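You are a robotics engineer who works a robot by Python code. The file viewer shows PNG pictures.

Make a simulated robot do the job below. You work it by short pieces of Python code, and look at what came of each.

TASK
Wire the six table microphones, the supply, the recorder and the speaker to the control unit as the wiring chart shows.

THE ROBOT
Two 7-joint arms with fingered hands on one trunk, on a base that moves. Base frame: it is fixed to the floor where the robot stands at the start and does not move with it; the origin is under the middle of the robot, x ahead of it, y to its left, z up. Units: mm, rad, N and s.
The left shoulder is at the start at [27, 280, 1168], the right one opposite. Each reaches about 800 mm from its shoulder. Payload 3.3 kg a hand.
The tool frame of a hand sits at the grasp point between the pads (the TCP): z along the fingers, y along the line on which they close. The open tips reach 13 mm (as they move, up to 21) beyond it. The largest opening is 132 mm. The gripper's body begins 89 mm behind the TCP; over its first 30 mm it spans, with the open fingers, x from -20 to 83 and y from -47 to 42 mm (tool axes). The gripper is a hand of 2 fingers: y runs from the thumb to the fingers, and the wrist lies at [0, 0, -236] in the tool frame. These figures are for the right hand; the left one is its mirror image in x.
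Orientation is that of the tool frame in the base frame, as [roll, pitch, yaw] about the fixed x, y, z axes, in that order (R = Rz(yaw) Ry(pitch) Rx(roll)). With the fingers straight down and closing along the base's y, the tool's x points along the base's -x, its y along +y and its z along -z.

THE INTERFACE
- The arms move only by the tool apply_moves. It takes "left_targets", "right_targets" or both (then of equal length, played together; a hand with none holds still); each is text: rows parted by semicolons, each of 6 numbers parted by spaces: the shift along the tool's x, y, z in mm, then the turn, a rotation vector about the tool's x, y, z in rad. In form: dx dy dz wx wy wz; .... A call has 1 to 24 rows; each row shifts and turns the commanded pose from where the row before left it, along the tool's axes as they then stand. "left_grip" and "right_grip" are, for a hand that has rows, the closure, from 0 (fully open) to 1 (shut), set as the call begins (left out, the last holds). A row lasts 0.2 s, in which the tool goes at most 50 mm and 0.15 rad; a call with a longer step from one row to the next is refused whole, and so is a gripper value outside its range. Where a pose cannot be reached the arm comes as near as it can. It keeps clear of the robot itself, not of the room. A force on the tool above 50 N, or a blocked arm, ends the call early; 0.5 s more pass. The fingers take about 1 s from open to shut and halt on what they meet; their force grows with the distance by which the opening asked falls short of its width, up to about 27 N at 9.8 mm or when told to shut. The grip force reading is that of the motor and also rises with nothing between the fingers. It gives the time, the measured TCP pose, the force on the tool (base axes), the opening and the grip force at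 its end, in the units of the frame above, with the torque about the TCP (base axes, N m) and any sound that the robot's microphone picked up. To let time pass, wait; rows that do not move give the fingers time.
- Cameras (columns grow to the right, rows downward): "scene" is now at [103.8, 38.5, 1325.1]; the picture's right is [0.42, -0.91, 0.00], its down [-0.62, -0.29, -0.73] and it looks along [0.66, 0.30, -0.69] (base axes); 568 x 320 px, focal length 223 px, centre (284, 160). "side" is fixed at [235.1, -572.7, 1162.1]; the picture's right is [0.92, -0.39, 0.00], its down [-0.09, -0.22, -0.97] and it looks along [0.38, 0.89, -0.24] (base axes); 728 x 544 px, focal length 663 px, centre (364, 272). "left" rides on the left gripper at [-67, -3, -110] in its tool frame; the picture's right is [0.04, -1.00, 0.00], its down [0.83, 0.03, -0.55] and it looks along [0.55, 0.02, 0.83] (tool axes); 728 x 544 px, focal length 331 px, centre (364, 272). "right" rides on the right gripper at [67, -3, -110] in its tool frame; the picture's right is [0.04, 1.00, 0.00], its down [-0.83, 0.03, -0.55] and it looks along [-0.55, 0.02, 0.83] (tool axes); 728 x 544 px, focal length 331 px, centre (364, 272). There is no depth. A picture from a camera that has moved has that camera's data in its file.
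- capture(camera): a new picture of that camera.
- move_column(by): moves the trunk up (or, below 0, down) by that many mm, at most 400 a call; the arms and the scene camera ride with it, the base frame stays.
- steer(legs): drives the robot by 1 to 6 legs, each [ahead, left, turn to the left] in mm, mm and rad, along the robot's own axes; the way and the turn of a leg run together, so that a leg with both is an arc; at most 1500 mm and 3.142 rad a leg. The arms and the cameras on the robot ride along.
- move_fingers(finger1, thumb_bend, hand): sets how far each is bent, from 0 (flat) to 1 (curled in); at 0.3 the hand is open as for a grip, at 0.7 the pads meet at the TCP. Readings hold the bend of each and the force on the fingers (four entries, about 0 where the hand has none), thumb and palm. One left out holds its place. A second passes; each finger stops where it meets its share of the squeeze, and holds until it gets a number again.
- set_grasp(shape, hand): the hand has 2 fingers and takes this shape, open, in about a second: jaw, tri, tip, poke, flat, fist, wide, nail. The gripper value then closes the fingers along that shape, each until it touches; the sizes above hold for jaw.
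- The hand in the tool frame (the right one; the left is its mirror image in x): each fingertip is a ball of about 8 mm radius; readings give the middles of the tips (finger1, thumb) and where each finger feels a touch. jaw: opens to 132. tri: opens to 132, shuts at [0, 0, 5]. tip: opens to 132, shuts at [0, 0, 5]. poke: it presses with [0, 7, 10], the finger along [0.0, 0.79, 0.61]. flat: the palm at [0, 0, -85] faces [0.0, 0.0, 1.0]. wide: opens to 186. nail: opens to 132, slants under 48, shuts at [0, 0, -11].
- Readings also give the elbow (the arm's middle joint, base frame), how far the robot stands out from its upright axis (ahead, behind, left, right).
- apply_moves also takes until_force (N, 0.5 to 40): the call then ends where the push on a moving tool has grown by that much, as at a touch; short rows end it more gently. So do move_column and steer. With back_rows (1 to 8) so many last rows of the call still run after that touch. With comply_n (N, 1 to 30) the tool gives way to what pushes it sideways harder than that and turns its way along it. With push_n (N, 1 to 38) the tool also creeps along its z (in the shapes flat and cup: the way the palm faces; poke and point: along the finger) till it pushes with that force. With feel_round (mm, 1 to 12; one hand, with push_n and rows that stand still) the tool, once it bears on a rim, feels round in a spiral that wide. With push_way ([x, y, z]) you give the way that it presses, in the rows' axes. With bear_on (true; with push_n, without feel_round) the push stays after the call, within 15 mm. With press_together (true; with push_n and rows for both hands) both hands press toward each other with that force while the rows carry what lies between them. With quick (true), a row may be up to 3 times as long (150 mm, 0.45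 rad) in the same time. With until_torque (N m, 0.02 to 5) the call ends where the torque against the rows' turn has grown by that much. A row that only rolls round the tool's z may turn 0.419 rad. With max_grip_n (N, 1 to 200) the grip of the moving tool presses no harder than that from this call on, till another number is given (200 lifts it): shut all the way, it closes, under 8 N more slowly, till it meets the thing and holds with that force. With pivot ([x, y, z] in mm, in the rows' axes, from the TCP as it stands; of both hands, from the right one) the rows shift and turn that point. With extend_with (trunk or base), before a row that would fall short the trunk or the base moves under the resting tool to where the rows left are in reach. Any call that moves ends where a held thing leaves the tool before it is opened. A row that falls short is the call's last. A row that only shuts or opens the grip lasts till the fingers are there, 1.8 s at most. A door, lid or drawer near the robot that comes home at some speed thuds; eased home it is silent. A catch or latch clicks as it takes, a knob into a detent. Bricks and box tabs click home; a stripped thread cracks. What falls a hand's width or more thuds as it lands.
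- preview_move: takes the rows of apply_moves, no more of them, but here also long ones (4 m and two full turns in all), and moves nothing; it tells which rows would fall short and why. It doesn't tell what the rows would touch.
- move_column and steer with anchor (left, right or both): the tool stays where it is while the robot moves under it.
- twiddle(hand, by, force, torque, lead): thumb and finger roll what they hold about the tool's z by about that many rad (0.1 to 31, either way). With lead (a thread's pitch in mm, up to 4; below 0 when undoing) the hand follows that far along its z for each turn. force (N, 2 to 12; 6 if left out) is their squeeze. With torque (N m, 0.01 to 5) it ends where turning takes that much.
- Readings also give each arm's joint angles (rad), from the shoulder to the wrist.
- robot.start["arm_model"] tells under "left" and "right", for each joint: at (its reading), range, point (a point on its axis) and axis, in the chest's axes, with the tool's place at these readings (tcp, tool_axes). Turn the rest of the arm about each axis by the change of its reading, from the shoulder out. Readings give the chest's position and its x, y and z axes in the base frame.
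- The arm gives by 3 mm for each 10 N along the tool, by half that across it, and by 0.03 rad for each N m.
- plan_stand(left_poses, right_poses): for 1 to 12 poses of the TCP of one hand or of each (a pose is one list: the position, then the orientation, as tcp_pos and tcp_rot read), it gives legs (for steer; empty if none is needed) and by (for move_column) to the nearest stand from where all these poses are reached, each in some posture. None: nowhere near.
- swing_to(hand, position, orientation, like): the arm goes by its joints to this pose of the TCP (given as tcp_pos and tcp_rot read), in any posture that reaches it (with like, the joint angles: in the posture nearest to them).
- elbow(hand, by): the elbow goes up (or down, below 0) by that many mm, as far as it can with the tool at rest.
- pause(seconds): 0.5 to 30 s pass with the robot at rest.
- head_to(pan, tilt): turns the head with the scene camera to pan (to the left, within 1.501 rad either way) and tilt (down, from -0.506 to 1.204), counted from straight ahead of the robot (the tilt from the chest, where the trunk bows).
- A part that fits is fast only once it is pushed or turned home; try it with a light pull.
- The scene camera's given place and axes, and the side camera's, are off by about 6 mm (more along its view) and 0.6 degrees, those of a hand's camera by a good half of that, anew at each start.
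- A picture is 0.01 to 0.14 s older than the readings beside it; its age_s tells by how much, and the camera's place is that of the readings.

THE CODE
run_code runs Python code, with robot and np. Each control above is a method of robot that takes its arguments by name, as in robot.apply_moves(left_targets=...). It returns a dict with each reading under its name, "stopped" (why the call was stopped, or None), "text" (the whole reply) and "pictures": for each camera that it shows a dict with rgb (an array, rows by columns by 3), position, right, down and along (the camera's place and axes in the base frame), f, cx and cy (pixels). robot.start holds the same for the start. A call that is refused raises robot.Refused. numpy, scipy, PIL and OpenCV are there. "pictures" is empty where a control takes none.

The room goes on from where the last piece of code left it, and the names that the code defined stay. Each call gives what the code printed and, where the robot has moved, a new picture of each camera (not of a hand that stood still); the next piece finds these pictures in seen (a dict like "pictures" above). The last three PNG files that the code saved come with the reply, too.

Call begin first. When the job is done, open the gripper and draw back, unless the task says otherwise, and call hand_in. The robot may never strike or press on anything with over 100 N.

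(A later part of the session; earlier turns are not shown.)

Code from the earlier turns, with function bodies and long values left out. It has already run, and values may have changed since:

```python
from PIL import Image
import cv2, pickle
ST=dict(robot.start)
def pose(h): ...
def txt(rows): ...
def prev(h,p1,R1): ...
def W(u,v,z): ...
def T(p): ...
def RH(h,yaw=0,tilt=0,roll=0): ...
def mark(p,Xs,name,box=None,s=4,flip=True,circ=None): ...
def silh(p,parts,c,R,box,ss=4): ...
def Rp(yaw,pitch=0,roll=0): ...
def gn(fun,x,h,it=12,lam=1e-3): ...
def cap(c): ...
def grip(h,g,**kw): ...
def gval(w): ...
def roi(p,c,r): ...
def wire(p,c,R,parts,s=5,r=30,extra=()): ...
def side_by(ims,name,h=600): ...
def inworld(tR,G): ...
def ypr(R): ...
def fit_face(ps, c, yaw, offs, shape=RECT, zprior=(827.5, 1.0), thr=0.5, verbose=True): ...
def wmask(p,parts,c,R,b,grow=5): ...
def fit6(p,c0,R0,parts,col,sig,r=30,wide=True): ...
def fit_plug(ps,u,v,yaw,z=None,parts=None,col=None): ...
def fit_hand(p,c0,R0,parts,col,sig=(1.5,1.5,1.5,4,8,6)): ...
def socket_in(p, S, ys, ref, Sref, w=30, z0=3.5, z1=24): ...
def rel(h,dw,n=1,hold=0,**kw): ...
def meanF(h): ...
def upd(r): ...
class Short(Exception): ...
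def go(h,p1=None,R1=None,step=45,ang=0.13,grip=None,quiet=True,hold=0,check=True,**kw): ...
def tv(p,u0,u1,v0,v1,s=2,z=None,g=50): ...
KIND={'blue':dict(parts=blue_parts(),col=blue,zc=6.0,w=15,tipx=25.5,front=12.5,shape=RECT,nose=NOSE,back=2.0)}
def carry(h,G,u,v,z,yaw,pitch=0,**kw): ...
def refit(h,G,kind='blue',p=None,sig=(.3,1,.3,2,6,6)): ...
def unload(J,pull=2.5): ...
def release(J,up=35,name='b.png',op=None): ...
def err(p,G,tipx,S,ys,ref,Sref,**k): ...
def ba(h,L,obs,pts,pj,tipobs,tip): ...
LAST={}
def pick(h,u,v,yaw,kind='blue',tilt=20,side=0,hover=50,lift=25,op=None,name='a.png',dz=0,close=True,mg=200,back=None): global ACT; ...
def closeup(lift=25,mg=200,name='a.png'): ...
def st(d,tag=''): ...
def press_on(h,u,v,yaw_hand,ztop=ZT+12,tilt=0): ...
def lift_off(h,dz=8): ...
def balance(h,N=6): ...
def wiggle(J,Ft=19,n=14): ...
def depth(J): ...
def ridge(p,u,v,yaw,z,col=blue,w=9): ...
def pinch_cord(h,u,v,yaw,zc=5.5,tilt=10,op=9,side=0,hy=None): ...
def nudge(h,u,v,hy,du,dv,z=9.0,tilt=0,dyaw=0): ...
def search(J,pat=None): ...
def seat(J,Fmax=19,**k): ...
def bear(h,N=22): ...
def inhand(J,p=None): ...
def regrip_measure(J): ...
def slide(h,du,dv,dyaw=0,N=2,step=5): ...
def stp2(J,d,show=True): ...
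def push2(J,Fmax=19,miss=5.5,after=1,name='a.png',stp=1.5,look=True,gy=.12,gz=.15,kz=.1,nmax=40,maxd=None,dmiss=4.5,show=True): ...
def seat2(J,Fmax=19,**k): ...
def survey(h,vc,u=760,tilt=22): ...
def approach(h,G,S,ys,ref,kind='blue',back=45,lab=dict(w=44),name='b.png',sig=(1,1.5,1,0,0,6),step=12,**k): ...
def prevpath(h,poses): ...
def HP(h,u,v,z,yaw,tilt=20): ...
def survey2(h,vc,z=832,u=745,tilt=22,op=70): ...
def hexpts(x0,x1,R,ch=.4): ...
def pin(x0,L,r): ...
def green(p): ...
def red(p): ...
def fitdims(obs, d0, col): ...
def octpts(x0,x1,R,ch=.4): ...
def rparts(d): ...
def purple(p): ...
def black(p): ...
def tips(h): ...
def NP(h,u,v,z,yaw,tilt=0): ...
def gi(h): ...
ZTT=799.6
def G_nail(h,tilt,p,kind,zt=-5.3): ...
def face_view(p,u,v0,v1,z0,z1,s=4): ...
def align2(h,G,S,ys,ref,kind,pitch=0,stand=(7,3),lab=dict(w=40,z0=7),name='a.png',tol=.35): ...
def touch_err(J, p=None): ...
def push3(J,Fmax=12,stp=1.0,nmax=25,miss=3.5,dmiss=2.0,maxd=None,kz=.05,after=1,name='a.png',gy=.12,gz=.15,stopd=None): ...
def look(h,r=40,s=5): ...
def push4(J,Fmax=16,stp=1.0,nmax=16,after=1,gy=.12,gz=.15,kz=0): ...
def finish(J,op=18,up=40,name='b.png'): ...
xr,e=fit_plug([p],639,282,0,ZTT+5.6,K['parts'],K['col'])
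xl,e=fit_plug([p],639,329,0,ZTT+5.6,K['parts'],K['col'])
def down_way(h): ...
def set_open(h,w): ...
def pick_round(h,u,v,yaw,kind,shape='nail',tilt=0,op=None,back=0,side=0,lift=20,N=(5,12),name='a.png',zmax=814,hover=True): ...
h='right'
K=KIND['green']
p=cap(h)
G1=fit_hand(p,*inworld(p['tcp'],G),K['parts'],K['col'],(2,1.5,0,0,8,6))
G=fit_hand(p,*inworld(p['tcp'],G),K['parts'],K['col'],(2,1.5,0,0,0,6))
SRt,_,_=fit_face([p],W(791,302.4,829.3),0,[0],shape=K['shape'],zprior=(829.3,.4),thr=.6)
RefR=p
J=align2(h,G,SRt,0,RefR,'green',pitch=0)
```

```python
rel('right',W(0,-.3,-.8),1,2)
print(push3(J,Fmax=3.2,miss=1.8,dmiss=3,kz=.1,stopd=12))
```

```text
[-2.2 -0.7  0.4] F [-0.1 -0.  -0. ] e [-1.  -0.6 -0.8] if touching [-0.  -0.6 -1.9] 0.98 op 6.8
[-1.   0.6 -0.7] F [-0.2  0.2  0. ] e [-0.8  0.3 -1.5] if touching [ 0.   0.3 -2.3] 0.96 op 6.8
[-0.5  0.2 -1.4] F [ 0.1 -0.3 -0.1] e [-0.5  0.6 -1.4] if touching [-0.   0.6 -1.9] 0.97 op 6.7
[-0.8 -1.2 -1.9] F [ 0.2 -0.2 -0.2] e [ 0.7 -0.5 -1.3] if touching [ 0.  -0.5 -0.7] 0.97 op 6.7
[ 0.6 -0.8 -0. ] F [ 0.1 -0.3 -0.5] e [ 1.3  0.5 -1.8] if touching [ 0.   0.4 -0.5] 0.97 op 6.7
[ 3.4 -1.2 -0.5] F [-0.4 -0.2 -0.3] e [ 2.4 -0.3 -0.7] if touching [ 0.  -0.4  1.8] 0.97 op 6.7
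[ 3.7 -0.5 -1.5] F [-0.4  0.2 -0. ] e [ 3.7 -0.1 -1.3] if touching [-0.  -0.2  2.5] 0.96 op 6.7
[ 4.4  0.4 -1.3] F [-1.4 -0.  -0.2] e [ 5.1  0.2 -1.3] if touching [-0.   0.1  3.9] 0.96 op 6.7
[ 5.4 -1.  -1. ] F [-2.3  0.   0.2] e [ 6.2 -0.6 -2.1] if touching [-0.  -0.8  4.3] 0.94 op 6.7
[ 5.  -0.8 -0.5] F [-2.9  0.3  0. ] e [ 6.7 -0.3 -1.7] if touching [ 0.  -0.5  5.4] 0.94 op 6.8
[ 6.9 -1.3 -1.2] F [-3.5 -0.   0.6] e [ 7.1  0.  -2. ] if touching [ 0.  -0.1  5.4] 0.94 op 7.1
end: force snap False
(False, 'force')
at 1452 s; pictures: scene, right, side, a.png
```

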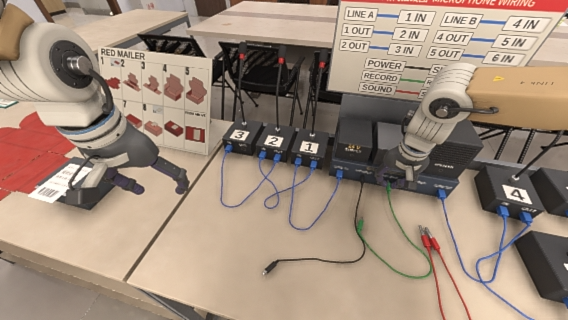

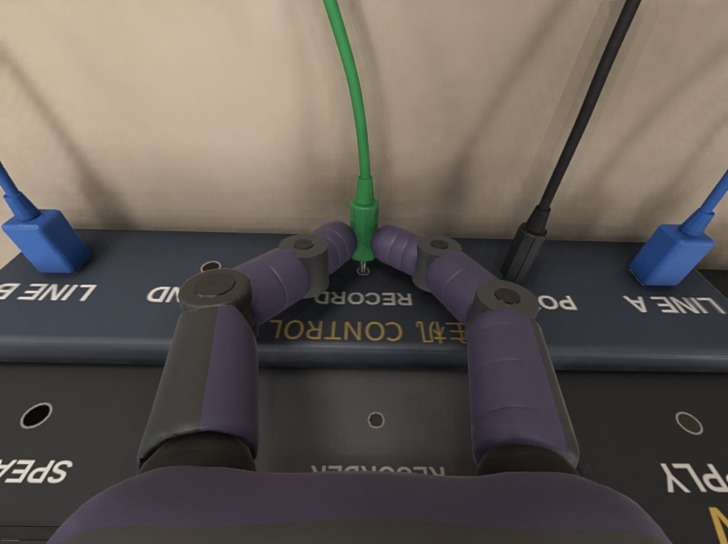

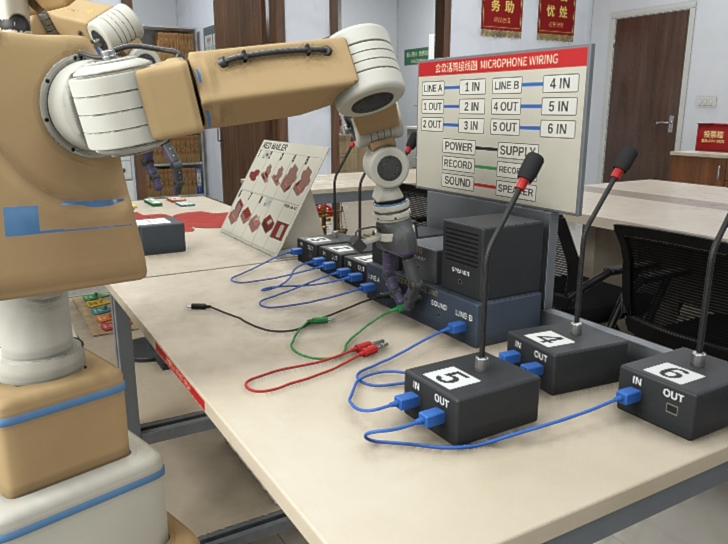

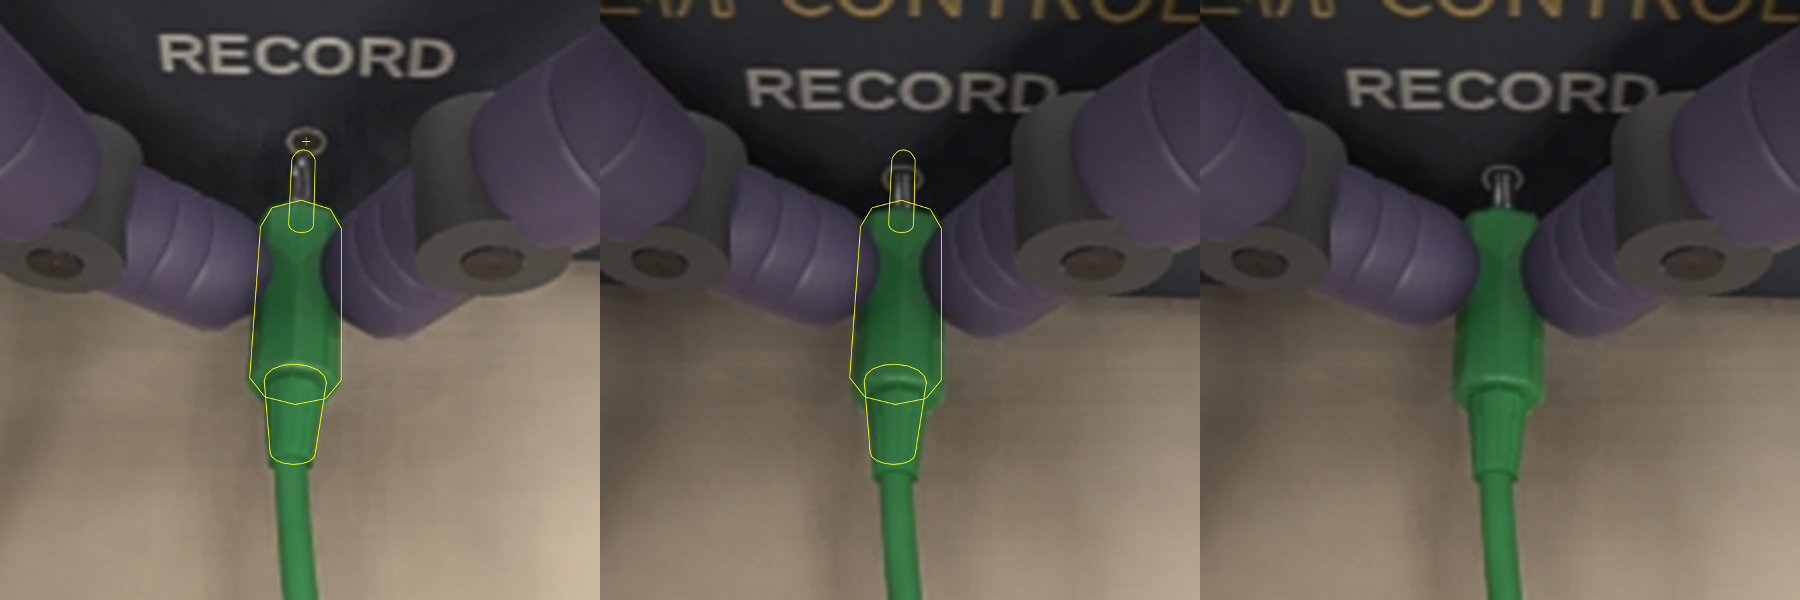

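```python
h='right'
grip(h,1.0,max_grip_n=9);upd(robot.pause(seconds=.8));gi(h);ims=[look(h)]
res=push4(J,Fmax=6,nmax=5,kz=.18);gi(h);ims.append(look(h));side_by(ims,'a.png',700)
```

```text
tips [771.2 301.3 833.1] [[0.0, 11.1, 5.3], [0.4, -10.8, 4.6]] touch [[-0.3, 4.7, 6.6], [-0.3, -5.1, 6.3]] ff [4.1, 0.0, 0.0, 0.1, 4.4, 0.0] open 7.0 gf 4.9 F [-3.5 -0.6  0.5]
[-20.4   0.4   5.1] F [-3.4 -0.5  1.1] op 7.5
[-19.    1.9   5.4] F [-3.4 -0.9  1.4] op 5.9
[-18.8   1.5   5.5] F [-4.  -0.6  2. ] op 5.6
[-15.    2.6   6.6] F [-4.3 -0.8  3.4] op 6.4
[-14.7  -0.5   7. ] F [-3.8  0.4  2.6] op 5.8
end steps False
tips [776.9 301.2 836.3] [[0.5, 8.2, 4.2], [0.0, -8.5, 3.2]] touch [[-0.2, 4.8, 8.3], [0.0, -3.8, 7.5]] ff [3.2, 0.0, 0.0, 0.0, 2.7, 0.0] open 5.8 gf 4.7 F [-3.8  0.4  2.6]
at 1458 s; pictures: scene, right, side, a.png
```

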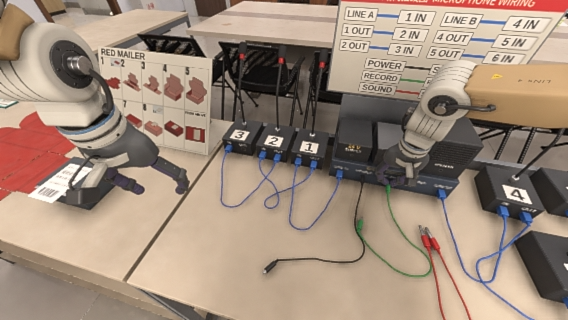

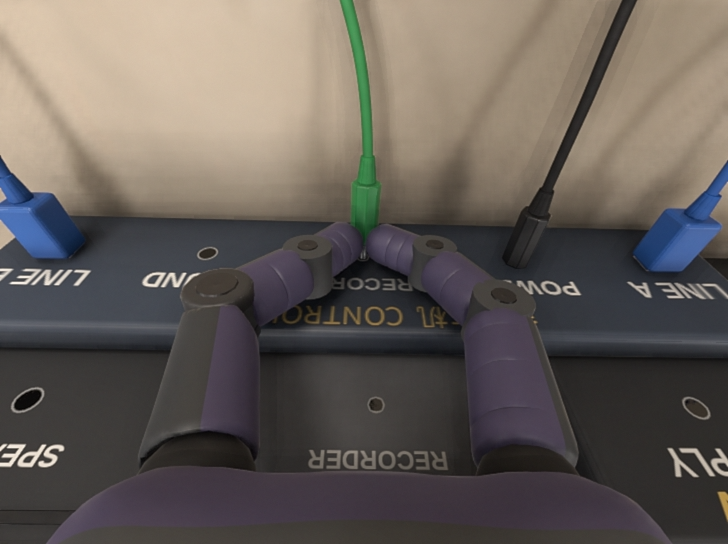

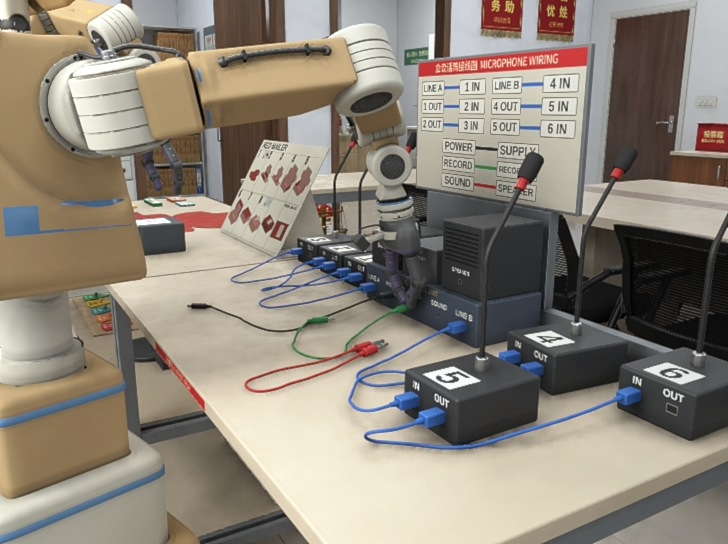

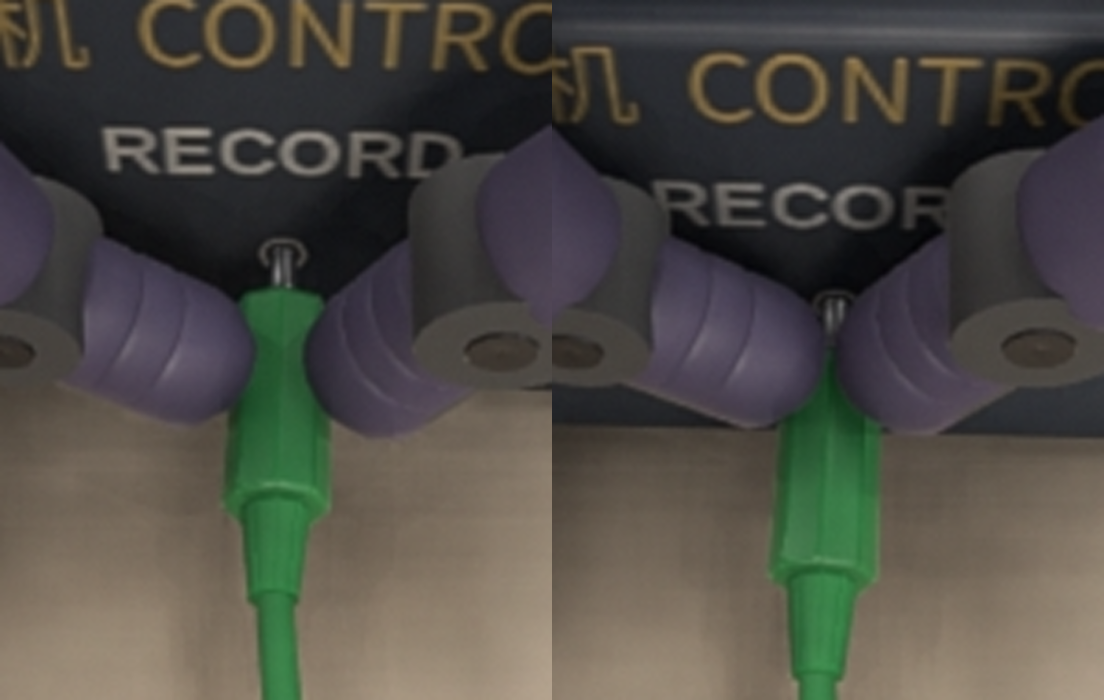

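```python
h='right'
grip(h,gval(20),max_grip_n=200);upd(robot.pause(seconds=.8));gi(h);ims=[look(h)]
p=cap(h);K=KIND['green']
X,sc=socket_in(p,J['S'],0,J['ref'],J['Sref'],**J['lab'])
def fit_in_socket(p,J,g0):
    # plug pivoting in the socket's mouth: fits gap, yaw and pitch
    K=KIND[J['kind']];X,sc=socket_in(p,J['S'],J['ys'],J['ref'],J['Sref'],**J['lab'])
    def P_(x): R=Rp(J['ys']+x[1],x[2]);return X-R[:,0]*(x[0]+K['front']),R
    x=np.array([g0,0,0.])
    for sg,grow in((2,5),(.8,3)):
        c,R=P_(x);b=roi(p,c,32);m=K['col'](p)[b[1]:b[3],b[0]:b[2]];w=wmask(p,K['parts'],c,R,b,grow)
        f=lambda y: np.r_[cv2.GaussianBlur((silh(p,K['parts'],*P_(y),b)-m)*w,(0,0),sg).ravel(),y[1:]/12]
        x,e=gn(f,x,np.array([.3,1,1.]))
    return x.round(1),round(e,3),*P_(x),sc
x,e,c,R,sc=fit_in_socket(p,J,9);print(x,e,sc,T(c).round(1))
side_by(ims+[wire(p,c,R,K['parts']+K['nose'],r=40)],'a.png',700)
```

```text
tips [777.6 300.7 835.5] [[0.0, 18.1, 5.1], [-0.4, -18.8, 3.7]] touch None ff [0.1, 0.1, 0.0, 0.1, 0.0, 0.1] open 20.9 gf 0.0 F [ 0.   0.1 -0.1]
[9.3 0.6 1.2] 0.047 0.89 [769.6 301.3 829.4]
at 1460 s; pictures: scene, right, side, a.png
```

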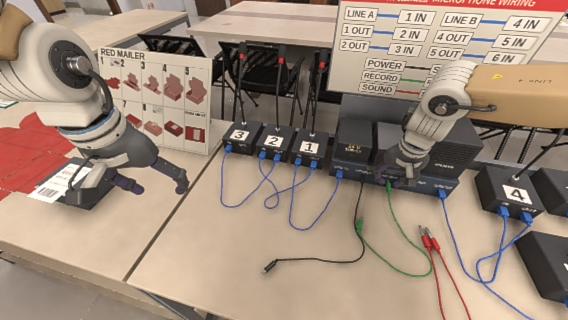

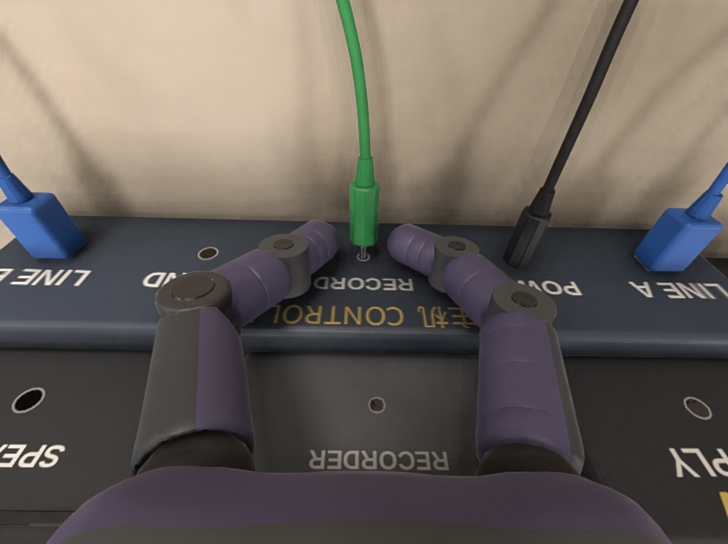

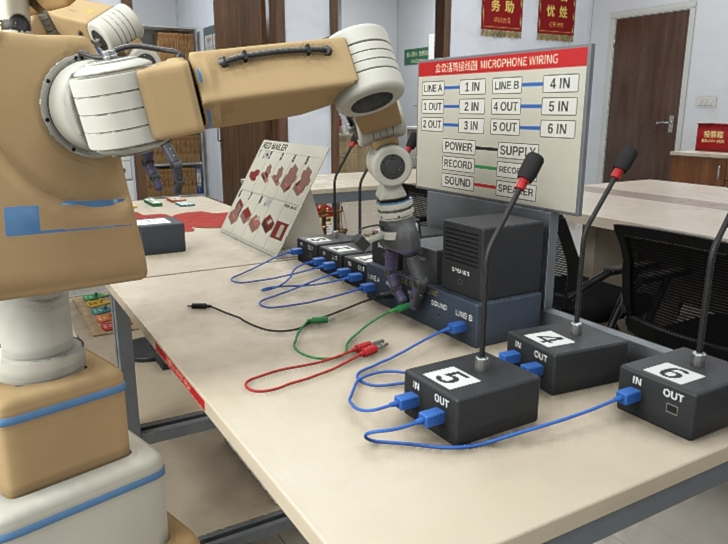

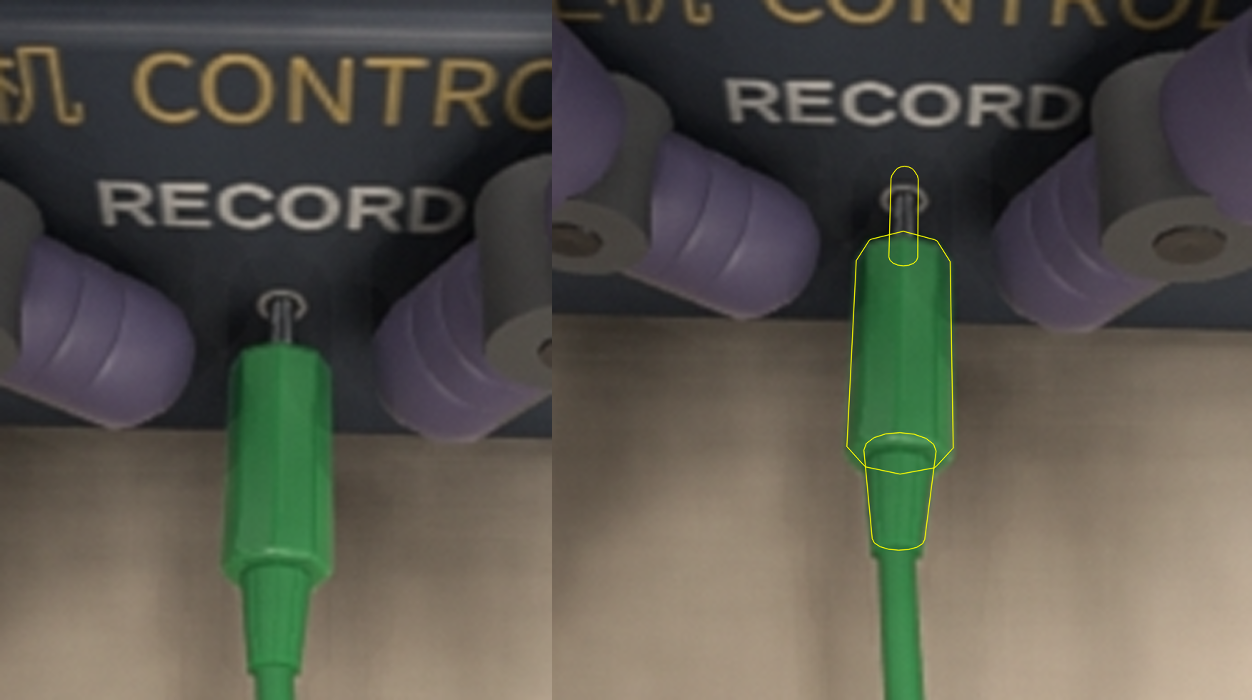

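```python
def regrip(J,c,back=3,tilt=15,dz=-.3,N=24):
    h=J['h'];Rs=Rp(J['ys']);R=RH(h,J['ys'],tilt);ym=np.mean(ST[h+'_fingertips'],0)
    go(h,c-Rs[:,0]*back+[0,0,dz]-R@ym,R,step=3,ang=.05,hold=3);ims=[look(h)]
    grip(h,1.0,max_grip_n=4);upd(robot.pause(seconds=1));gi(h)
    grip(h,1.0,max_grip_n=N);upd(robot.pause(seconds=1));gi(h);ims.append(look(h));return ims
ims=regrip(J,c)
if ST['right_gripper_force']>12:
    res=push4(J,nmax=18,Fmax=15)
ims.append(look(h));side_by(ims,'a.png',700)
```

```text
tips [763.2 300.9 827.9] [[-0.1, 12.5, 4.4], [-0.4, -11.9, 3.7]] touch [[-0.3, 5.5, 4.5], [-0.1, -6.7, 4.7]] ff [3.8, 0.0, 0.1, 0.0, 3.7, 0.0] open 9.9 gf 3.8 F [ 0.  -0.2  0.2]
tips [762.8 300.5 827.6] [[0.4, 11.3, 4.8], [0.1, -11.4, 3.7]] touch [[0.3, 6.1, 4.4], [0.0, -4.7, 3.7]] ff [21.7, 0.1, 0.0, 0.0, 21.8, 0.1] open 8.1 gf 24.1 F [-0.1 -0.2 -0.1]
[-28.3  -1.1  -2.2] F [-2.9 -0.4 -0.3] op 8.1
[-26.4  -1.1  -2.1] F [-5.1 -0.6  0.5] op 8.1
[-25.9  -0.8  -2. ] F [-5.4 -0.8  0.1] op 8.1
[-24.1   0.3  -1.6] F [-4.4 -1.   0.4] op 8.2
[-23.4  -0.4  -1.6] F [-5.2 -0.8  0.8] op 8.2
[-22.9  -0.7  -2. ] F [-8.5 -0.5  1.2] op 8.2
[-22.8  -1.3  -1.5] F [-10.1  -1.4   1. ] op 8.2
[-22.6  -1.4  -1.9] F [-11.7  -1.2   1.8] op 8.2
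[-20.5  -0.7  -2.2] F [-13.7  -1.4   1.6] op 8.2
[-20.6  -0.4  -1. ] F [-13.3  -1.1   1.8] op 8.2
   HEARD snap t 1475.5
[-17.8  -1.3   0.5] F [-8.2 -0.8  0.7] op 8.2
[-17.4  -1.5   0.7] F [-7.9 -0.2  0.3] op 8.1
end snap True
at 1476 s; pictures: scene, right, side, a.png
```

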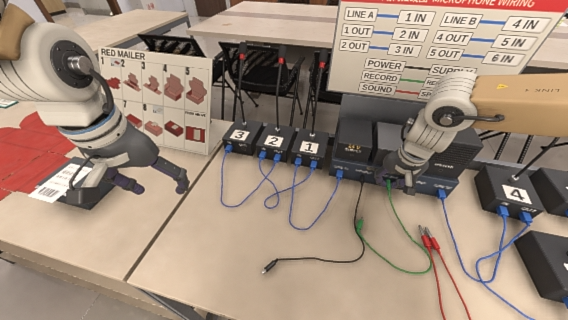

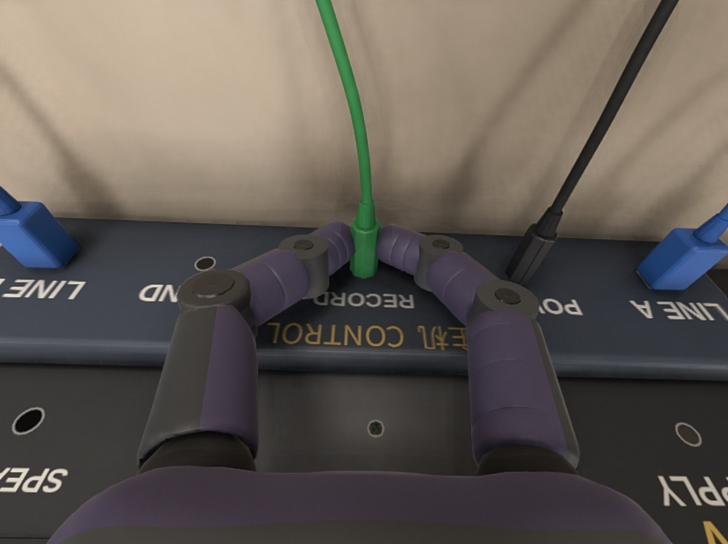

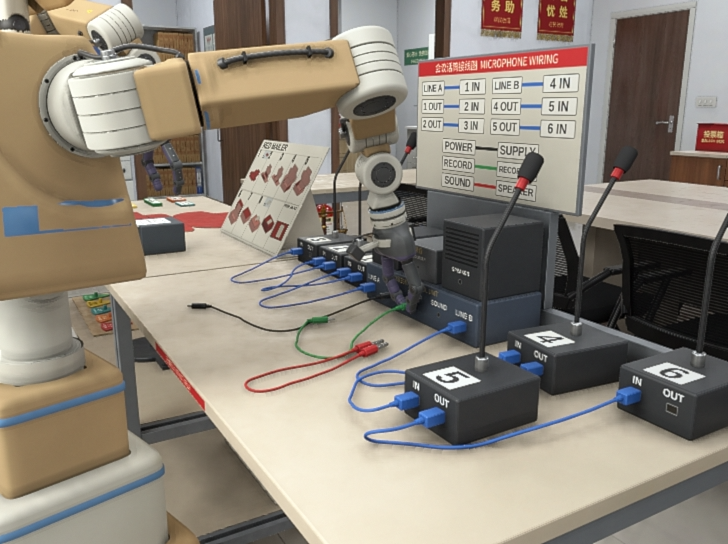

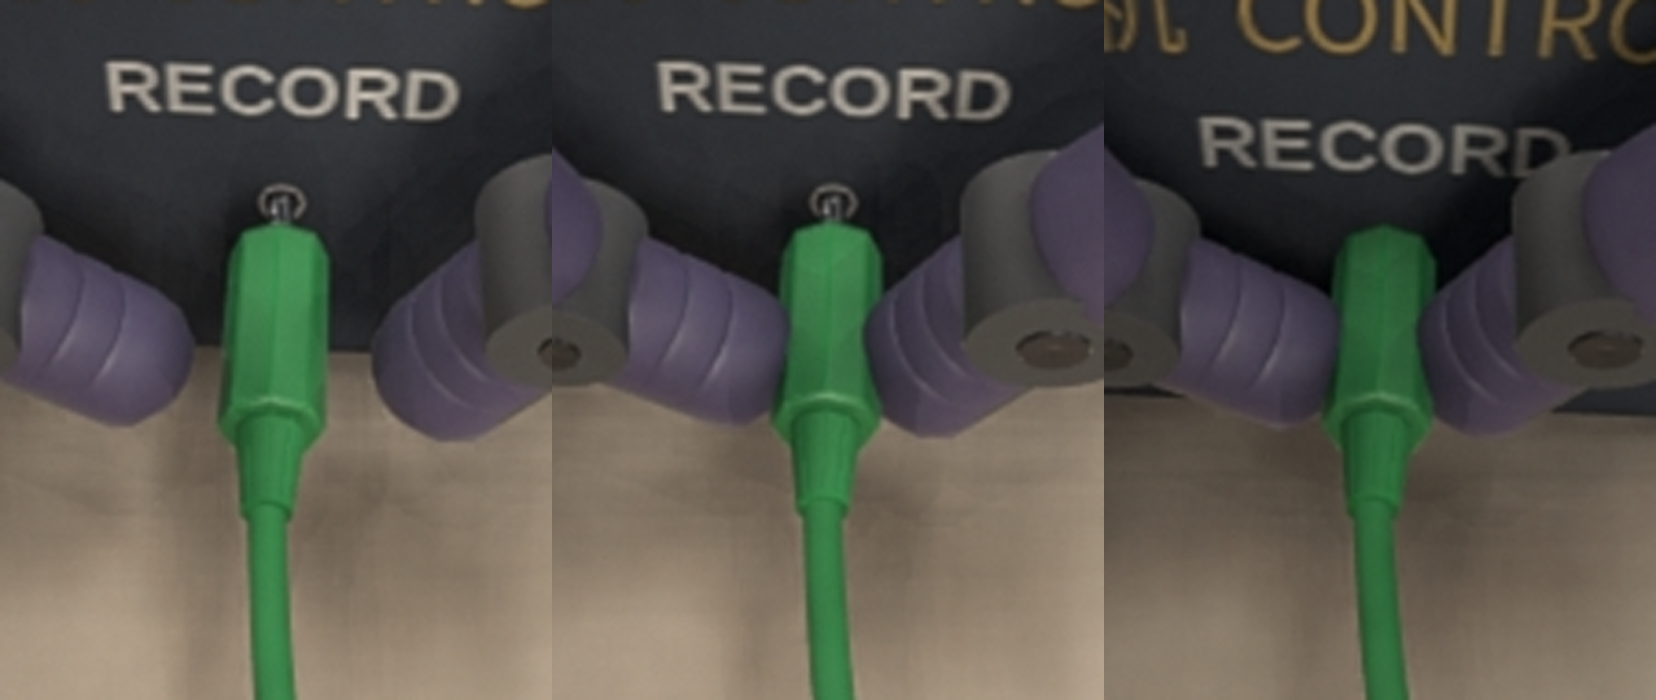

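```python
def finish(J,op=19,up=40,name='b.png',pull=1.6):
    h=J['h'];Rs=Rp(J['ys'])
    for k in range(3):
        if -(Rs.T@meanF(h))[0]>10: break
        rel(h,Rs[:,0],1,3);print((Rs.T@(tips(h)-J['S'])).round(1),(Rs.T@meanF(h)).round(1))
    unload(J,pull=pull);print((Rs.T@(tips(h)-J['S'])).round(1))
    grip(h,gval(op),max_grip_n=200);upd(robot.pause(seconds=.6));p1=cap(h)
    if J['kind']!='black':
        x,e,c,R,sc=fit_in_socket(p1,J,0);print('gap,yaw,pitch',x,e,sc)
    p0,R0=pose(h);go(h,p0-R0[:,2]*up-Rs[:,0]*5,R0,step=10,hold=3,check=False)
    p=cap(h);side_by([mark(q,[],None,roi(q,J['S']-Rs[:,0]*12,35),6) for q in(p1,p)],name)
finish(J)
h='right'
go(h,pose(h)[0]+W(-50,-30,15),None,step=25)
go(h,*HP(h,640,215,890,0,5),step=30,grip=gval(110),hold=6)
p=cap(h);Image.fromarray(tv(p,540,780,100,400,3.5,ZTT+4,20)).save('a.png')
```

```text
[-17.3   0.    1.1] [-10.2  -1.    0.5]
unload [[-10, -1, 0], [-9, -1, 0], [-4, -1, 1], [1, 0, 0], [2, 1, 0]]
[-17.9  -0.6   0.9]
gap,yaw,pitch [-1.7  0.4  6.5] 0.072 0.95
at 1487 s; pictures: scene, right, side, b.png, a.png
```

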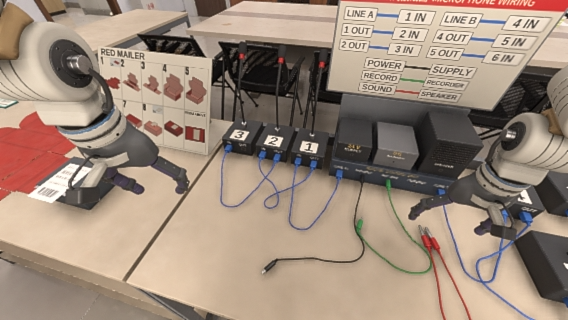

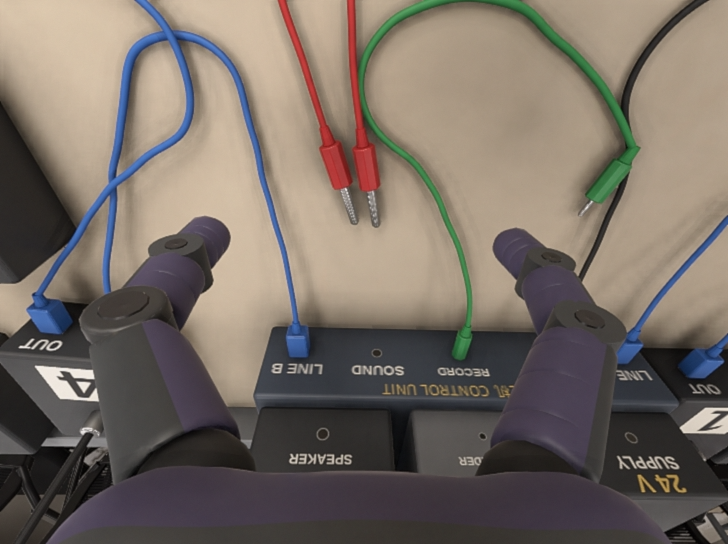

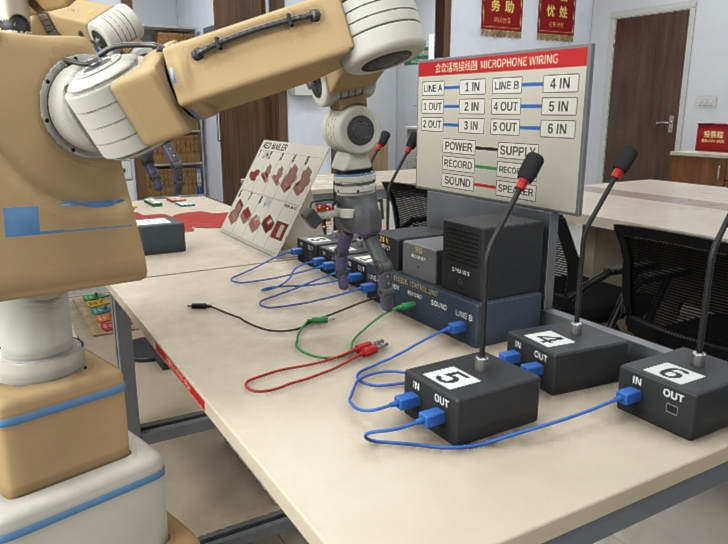

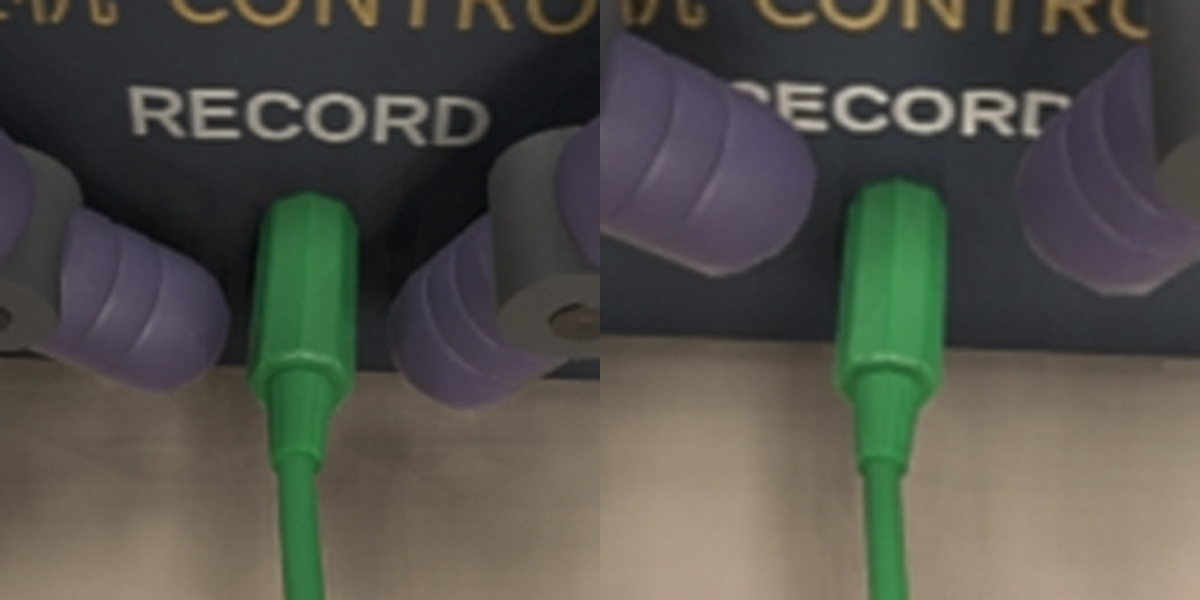

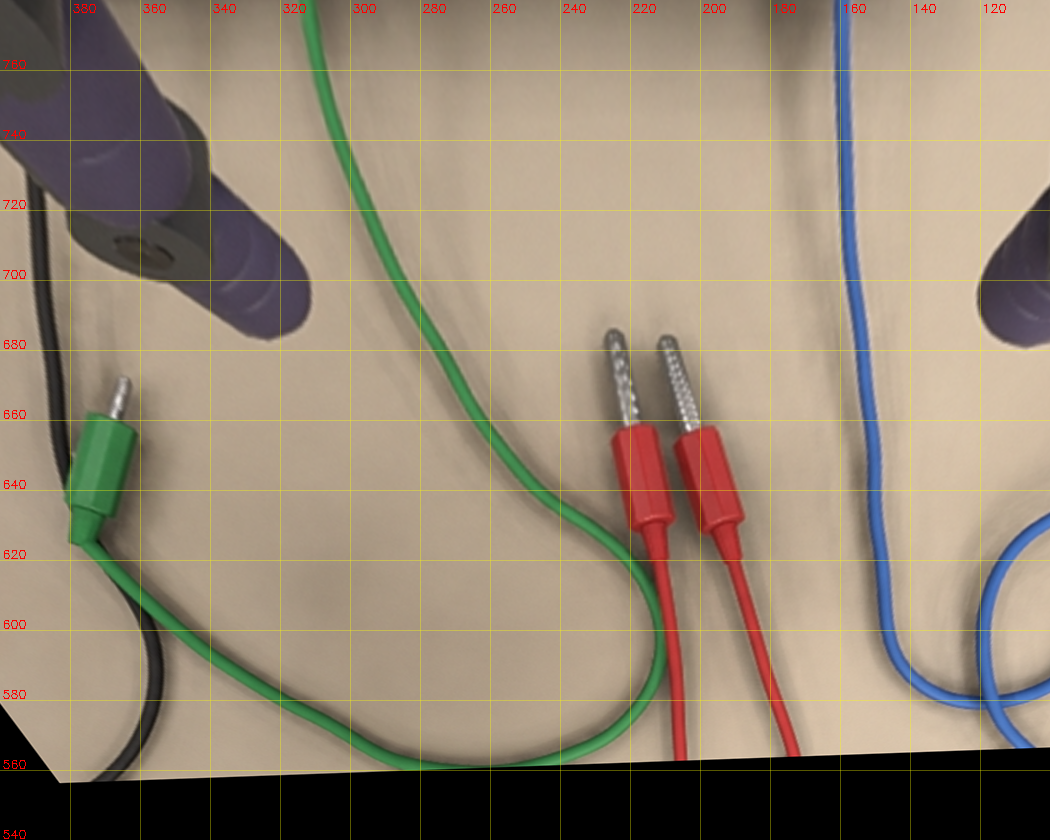

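```python
h='right';K=KIND['green']
go(h,*HP(h,650,366,865,-15,5),step=30,grip=gval(50),hold=6)
p=cap(h);x,e=fit_plug([p],645,368,-17,ZTT+5.6,K['parts'],K['col']);print(x,e)
c3,R3,xx,e=fit6(p,W(x[0],x[1],x[3]),Rp(x[2]),K['parts'],K['col'],[2,2,2,0,10,6],wide=False);print(xx,e,ypr(R3))
go(h,*HP(h,645,372,850,60,35),step=30,hold=4);p2=cap(h)
side_by([wire(p,W(x[0],x[1],x[3]),Rp(x[2]),K['parts']+K['nose'],r=55),wire(p2,W(x[0],x[1],x[3]),Rp(x[2]),K['parts']+K['nose'],r=55)],'a.png',750)
```

```text
[644.49 369.65 -14.1  805.2 ] 0.06
[-2.2 -0.1  5.3  0.   2.7  0.1] 0.061 [-14.   -2.7   0. ]
at 1494 s; pictures: scene, right, side, a.png
```

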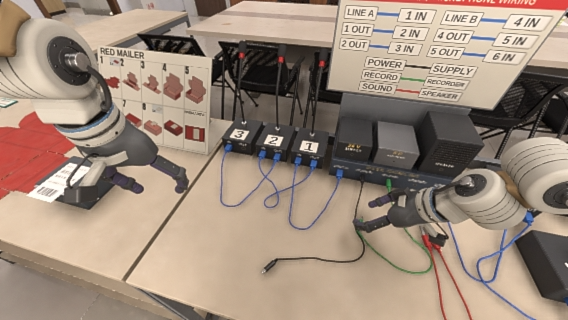

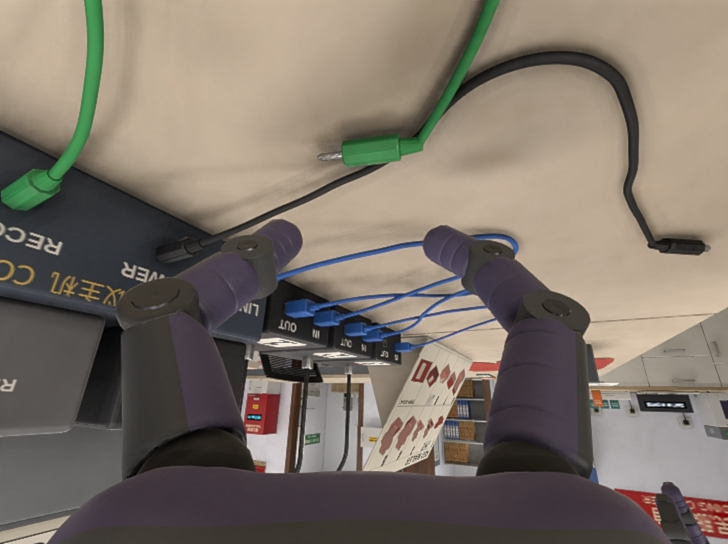

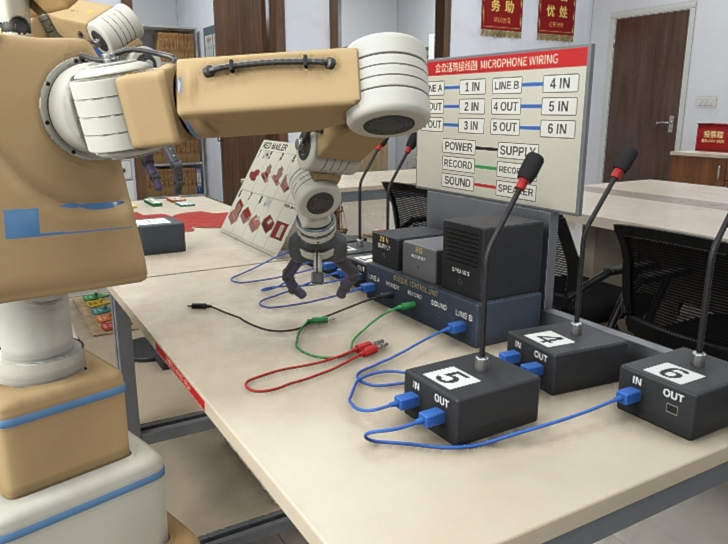

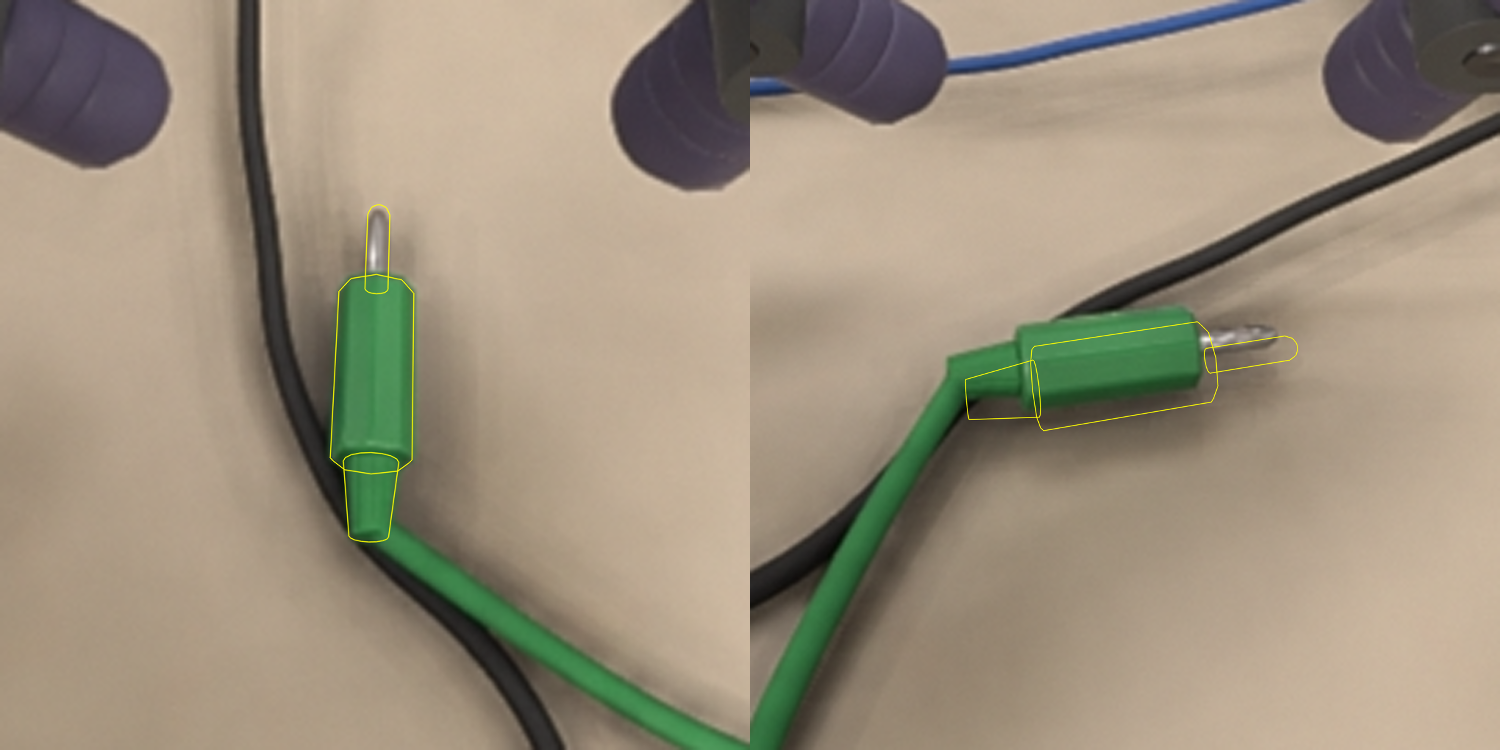

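```python
h='right'
go(h,*HP(h,692,364,860,85,8),step=25,grip=.97,hold=5)
p=cap(h);im0=tv(p,600,760,300,460,4,ZTT+6,20)
go(h,*HP(h,692,364,828,85,8),step=12,hold=2)
r=go(h,*HP(h,692,364,811.5,85,8),step=2.5,until_force=2);print(T(tips(h)).round(1),r['stopped'])
r=go(h,pose(h)[0]+W(-4,36,0),None,step=5,until_force=4,check=False);print(T(tips(h)).round(1),r['stopped'])
r=go(h,pose(h)[0]+W(-42,18,0),None,step=5,until_force=4,check=False);print(T(tips(h)).round(1),r['stopped'])
upd(robot.pause(seconds=1))
rel(h,W(0,-4,45),5,1)
go(h,*HP(h,650,366,865,-15,5),step=30,grip=gval(50),hold=6)
p=cap(h);x,e=fit_plug([p],645,368,-14,ZTT+5.6,K['parts'],K['col']);print(x,e)
side_by([im0,wire(p,W(x[0],x[1],x[3]),Rp(x[2]),K['parts']+K['nose'],r=65)],'a.png',700)
```

```text
[691.6 362.5 812.5] None
[688.  397.5 813.8] None
[647.5 415.  814.6] None
[631.1  371.88 -10.5  805.2 ] 0.296
at 1510 s; pictures: scene, right, side, a.png
```

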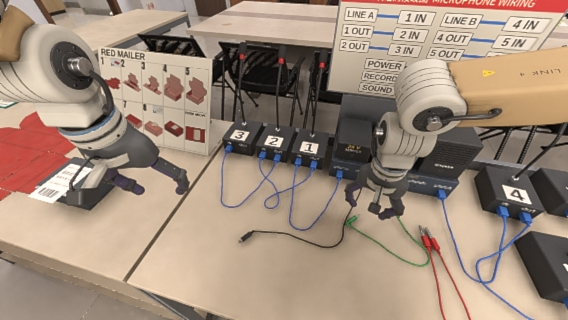

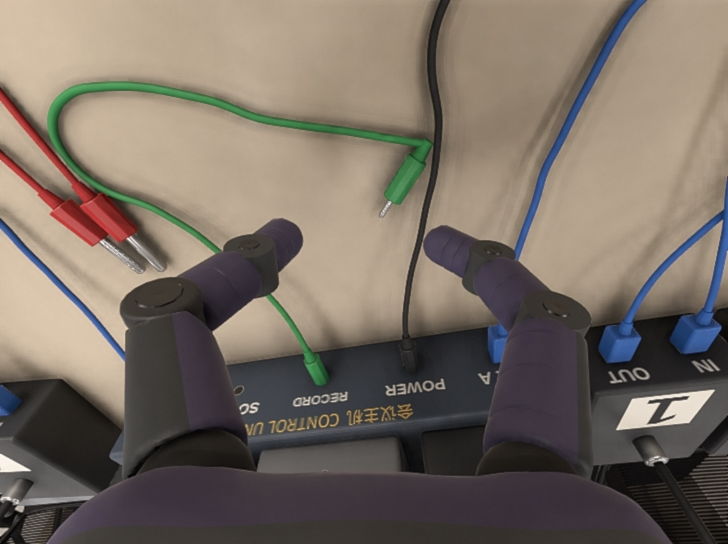

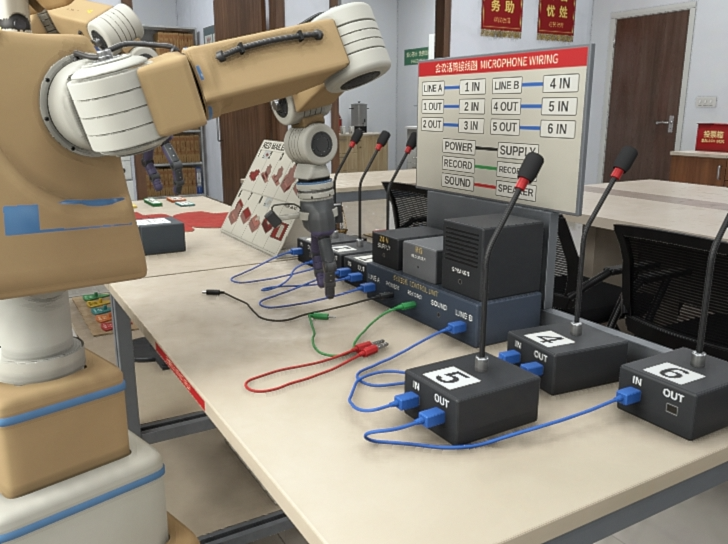

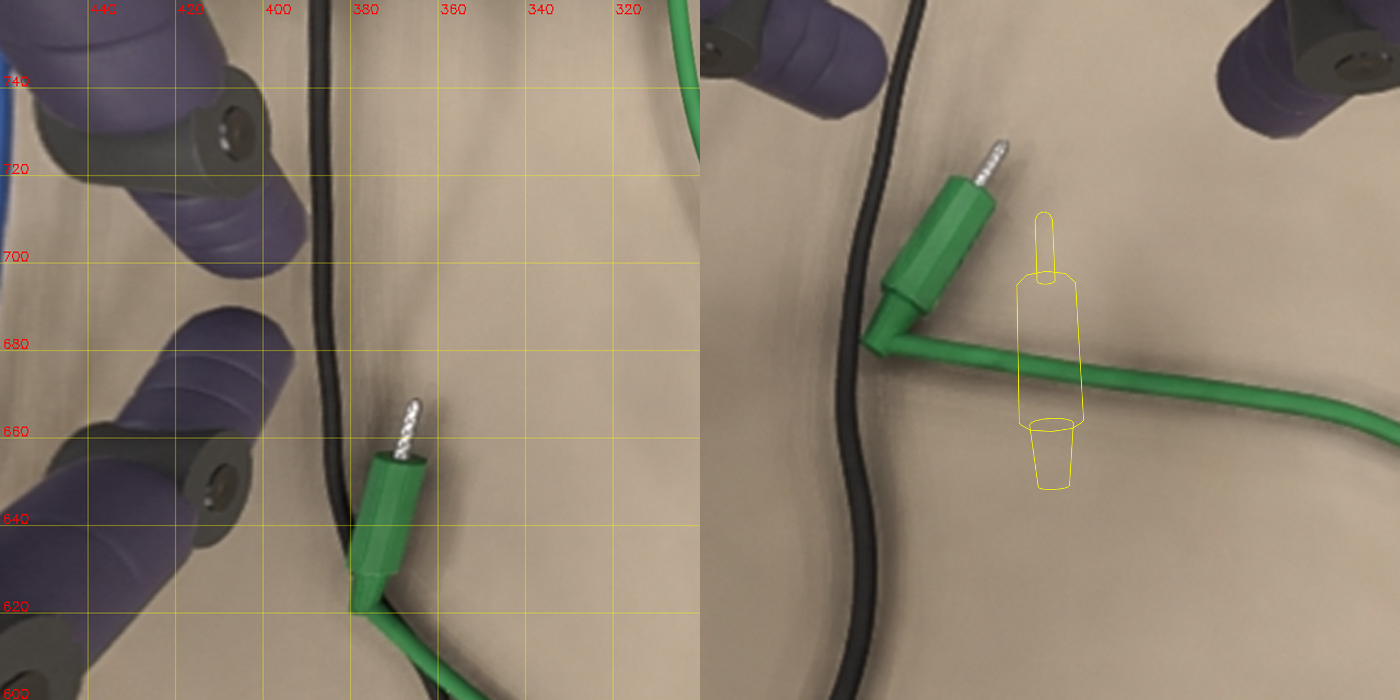

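```python
h='right';K=KIND['green']
x,e=fit_plug([p],657,388,-47,ZTT+5.6,K['parts'],K['col']);print(x,e)
print(prevpath(h,[HP(h,x[0],x[1],855,x[2],10),HP(h,x[0],x[1],808,x[2],10)]))
G=pick_round(h,*x[:3],'green',shape='jaw',tilt=10,N=(5,5),op=15.5,back=-5,zmax=812.2)
```

```text
[655.77 388.66 -39.7  805.2 ] 0.069
every row is in reach
fit1 [654.6  387.49 -40.   805.2 ] 0.064
fit2 [654.6  387.44 -40.4  805.2 ] 0.066
down [659.6 383.6 811. ] fit3 [654.56 387.56 -40.7  805.2 ] 0.069 tips-plug [6.4 0.2 5.8] None
tips [660.7 384.4 811.9] [[0.0, 11.9, 5.9], [-0.2, -8.6, 5.4]] touch [[0.3, 6.1, 7.2], [1.0, -3.1, 8.3]] ff [5.9, 0.0, 0.1, 0.0, 4.9, 0.0] open 3.3 gf 4.9 F [1.3 0.5 3.1]
tips [660.8 384.3 830.9] [[0.0, 11.9, 5.9], [-0.2, -8.6, 5.4]] touch [[-0.7, 6.9, 9.5], [0.3, -3.8, 8.5]] ff [4.9, 0.1, 0.0, 0.0, 4.7, 0.0] open 2.5 gf 5.0 F [-0.1  0.5 -0.2]
held [8.2 0.7 9.1] (array([-8.3, -1. ,  0. ,  0. ,  0. ,  0.8]), 0.062)
at 1522 s; pictures: scene, right, side, a.png
```

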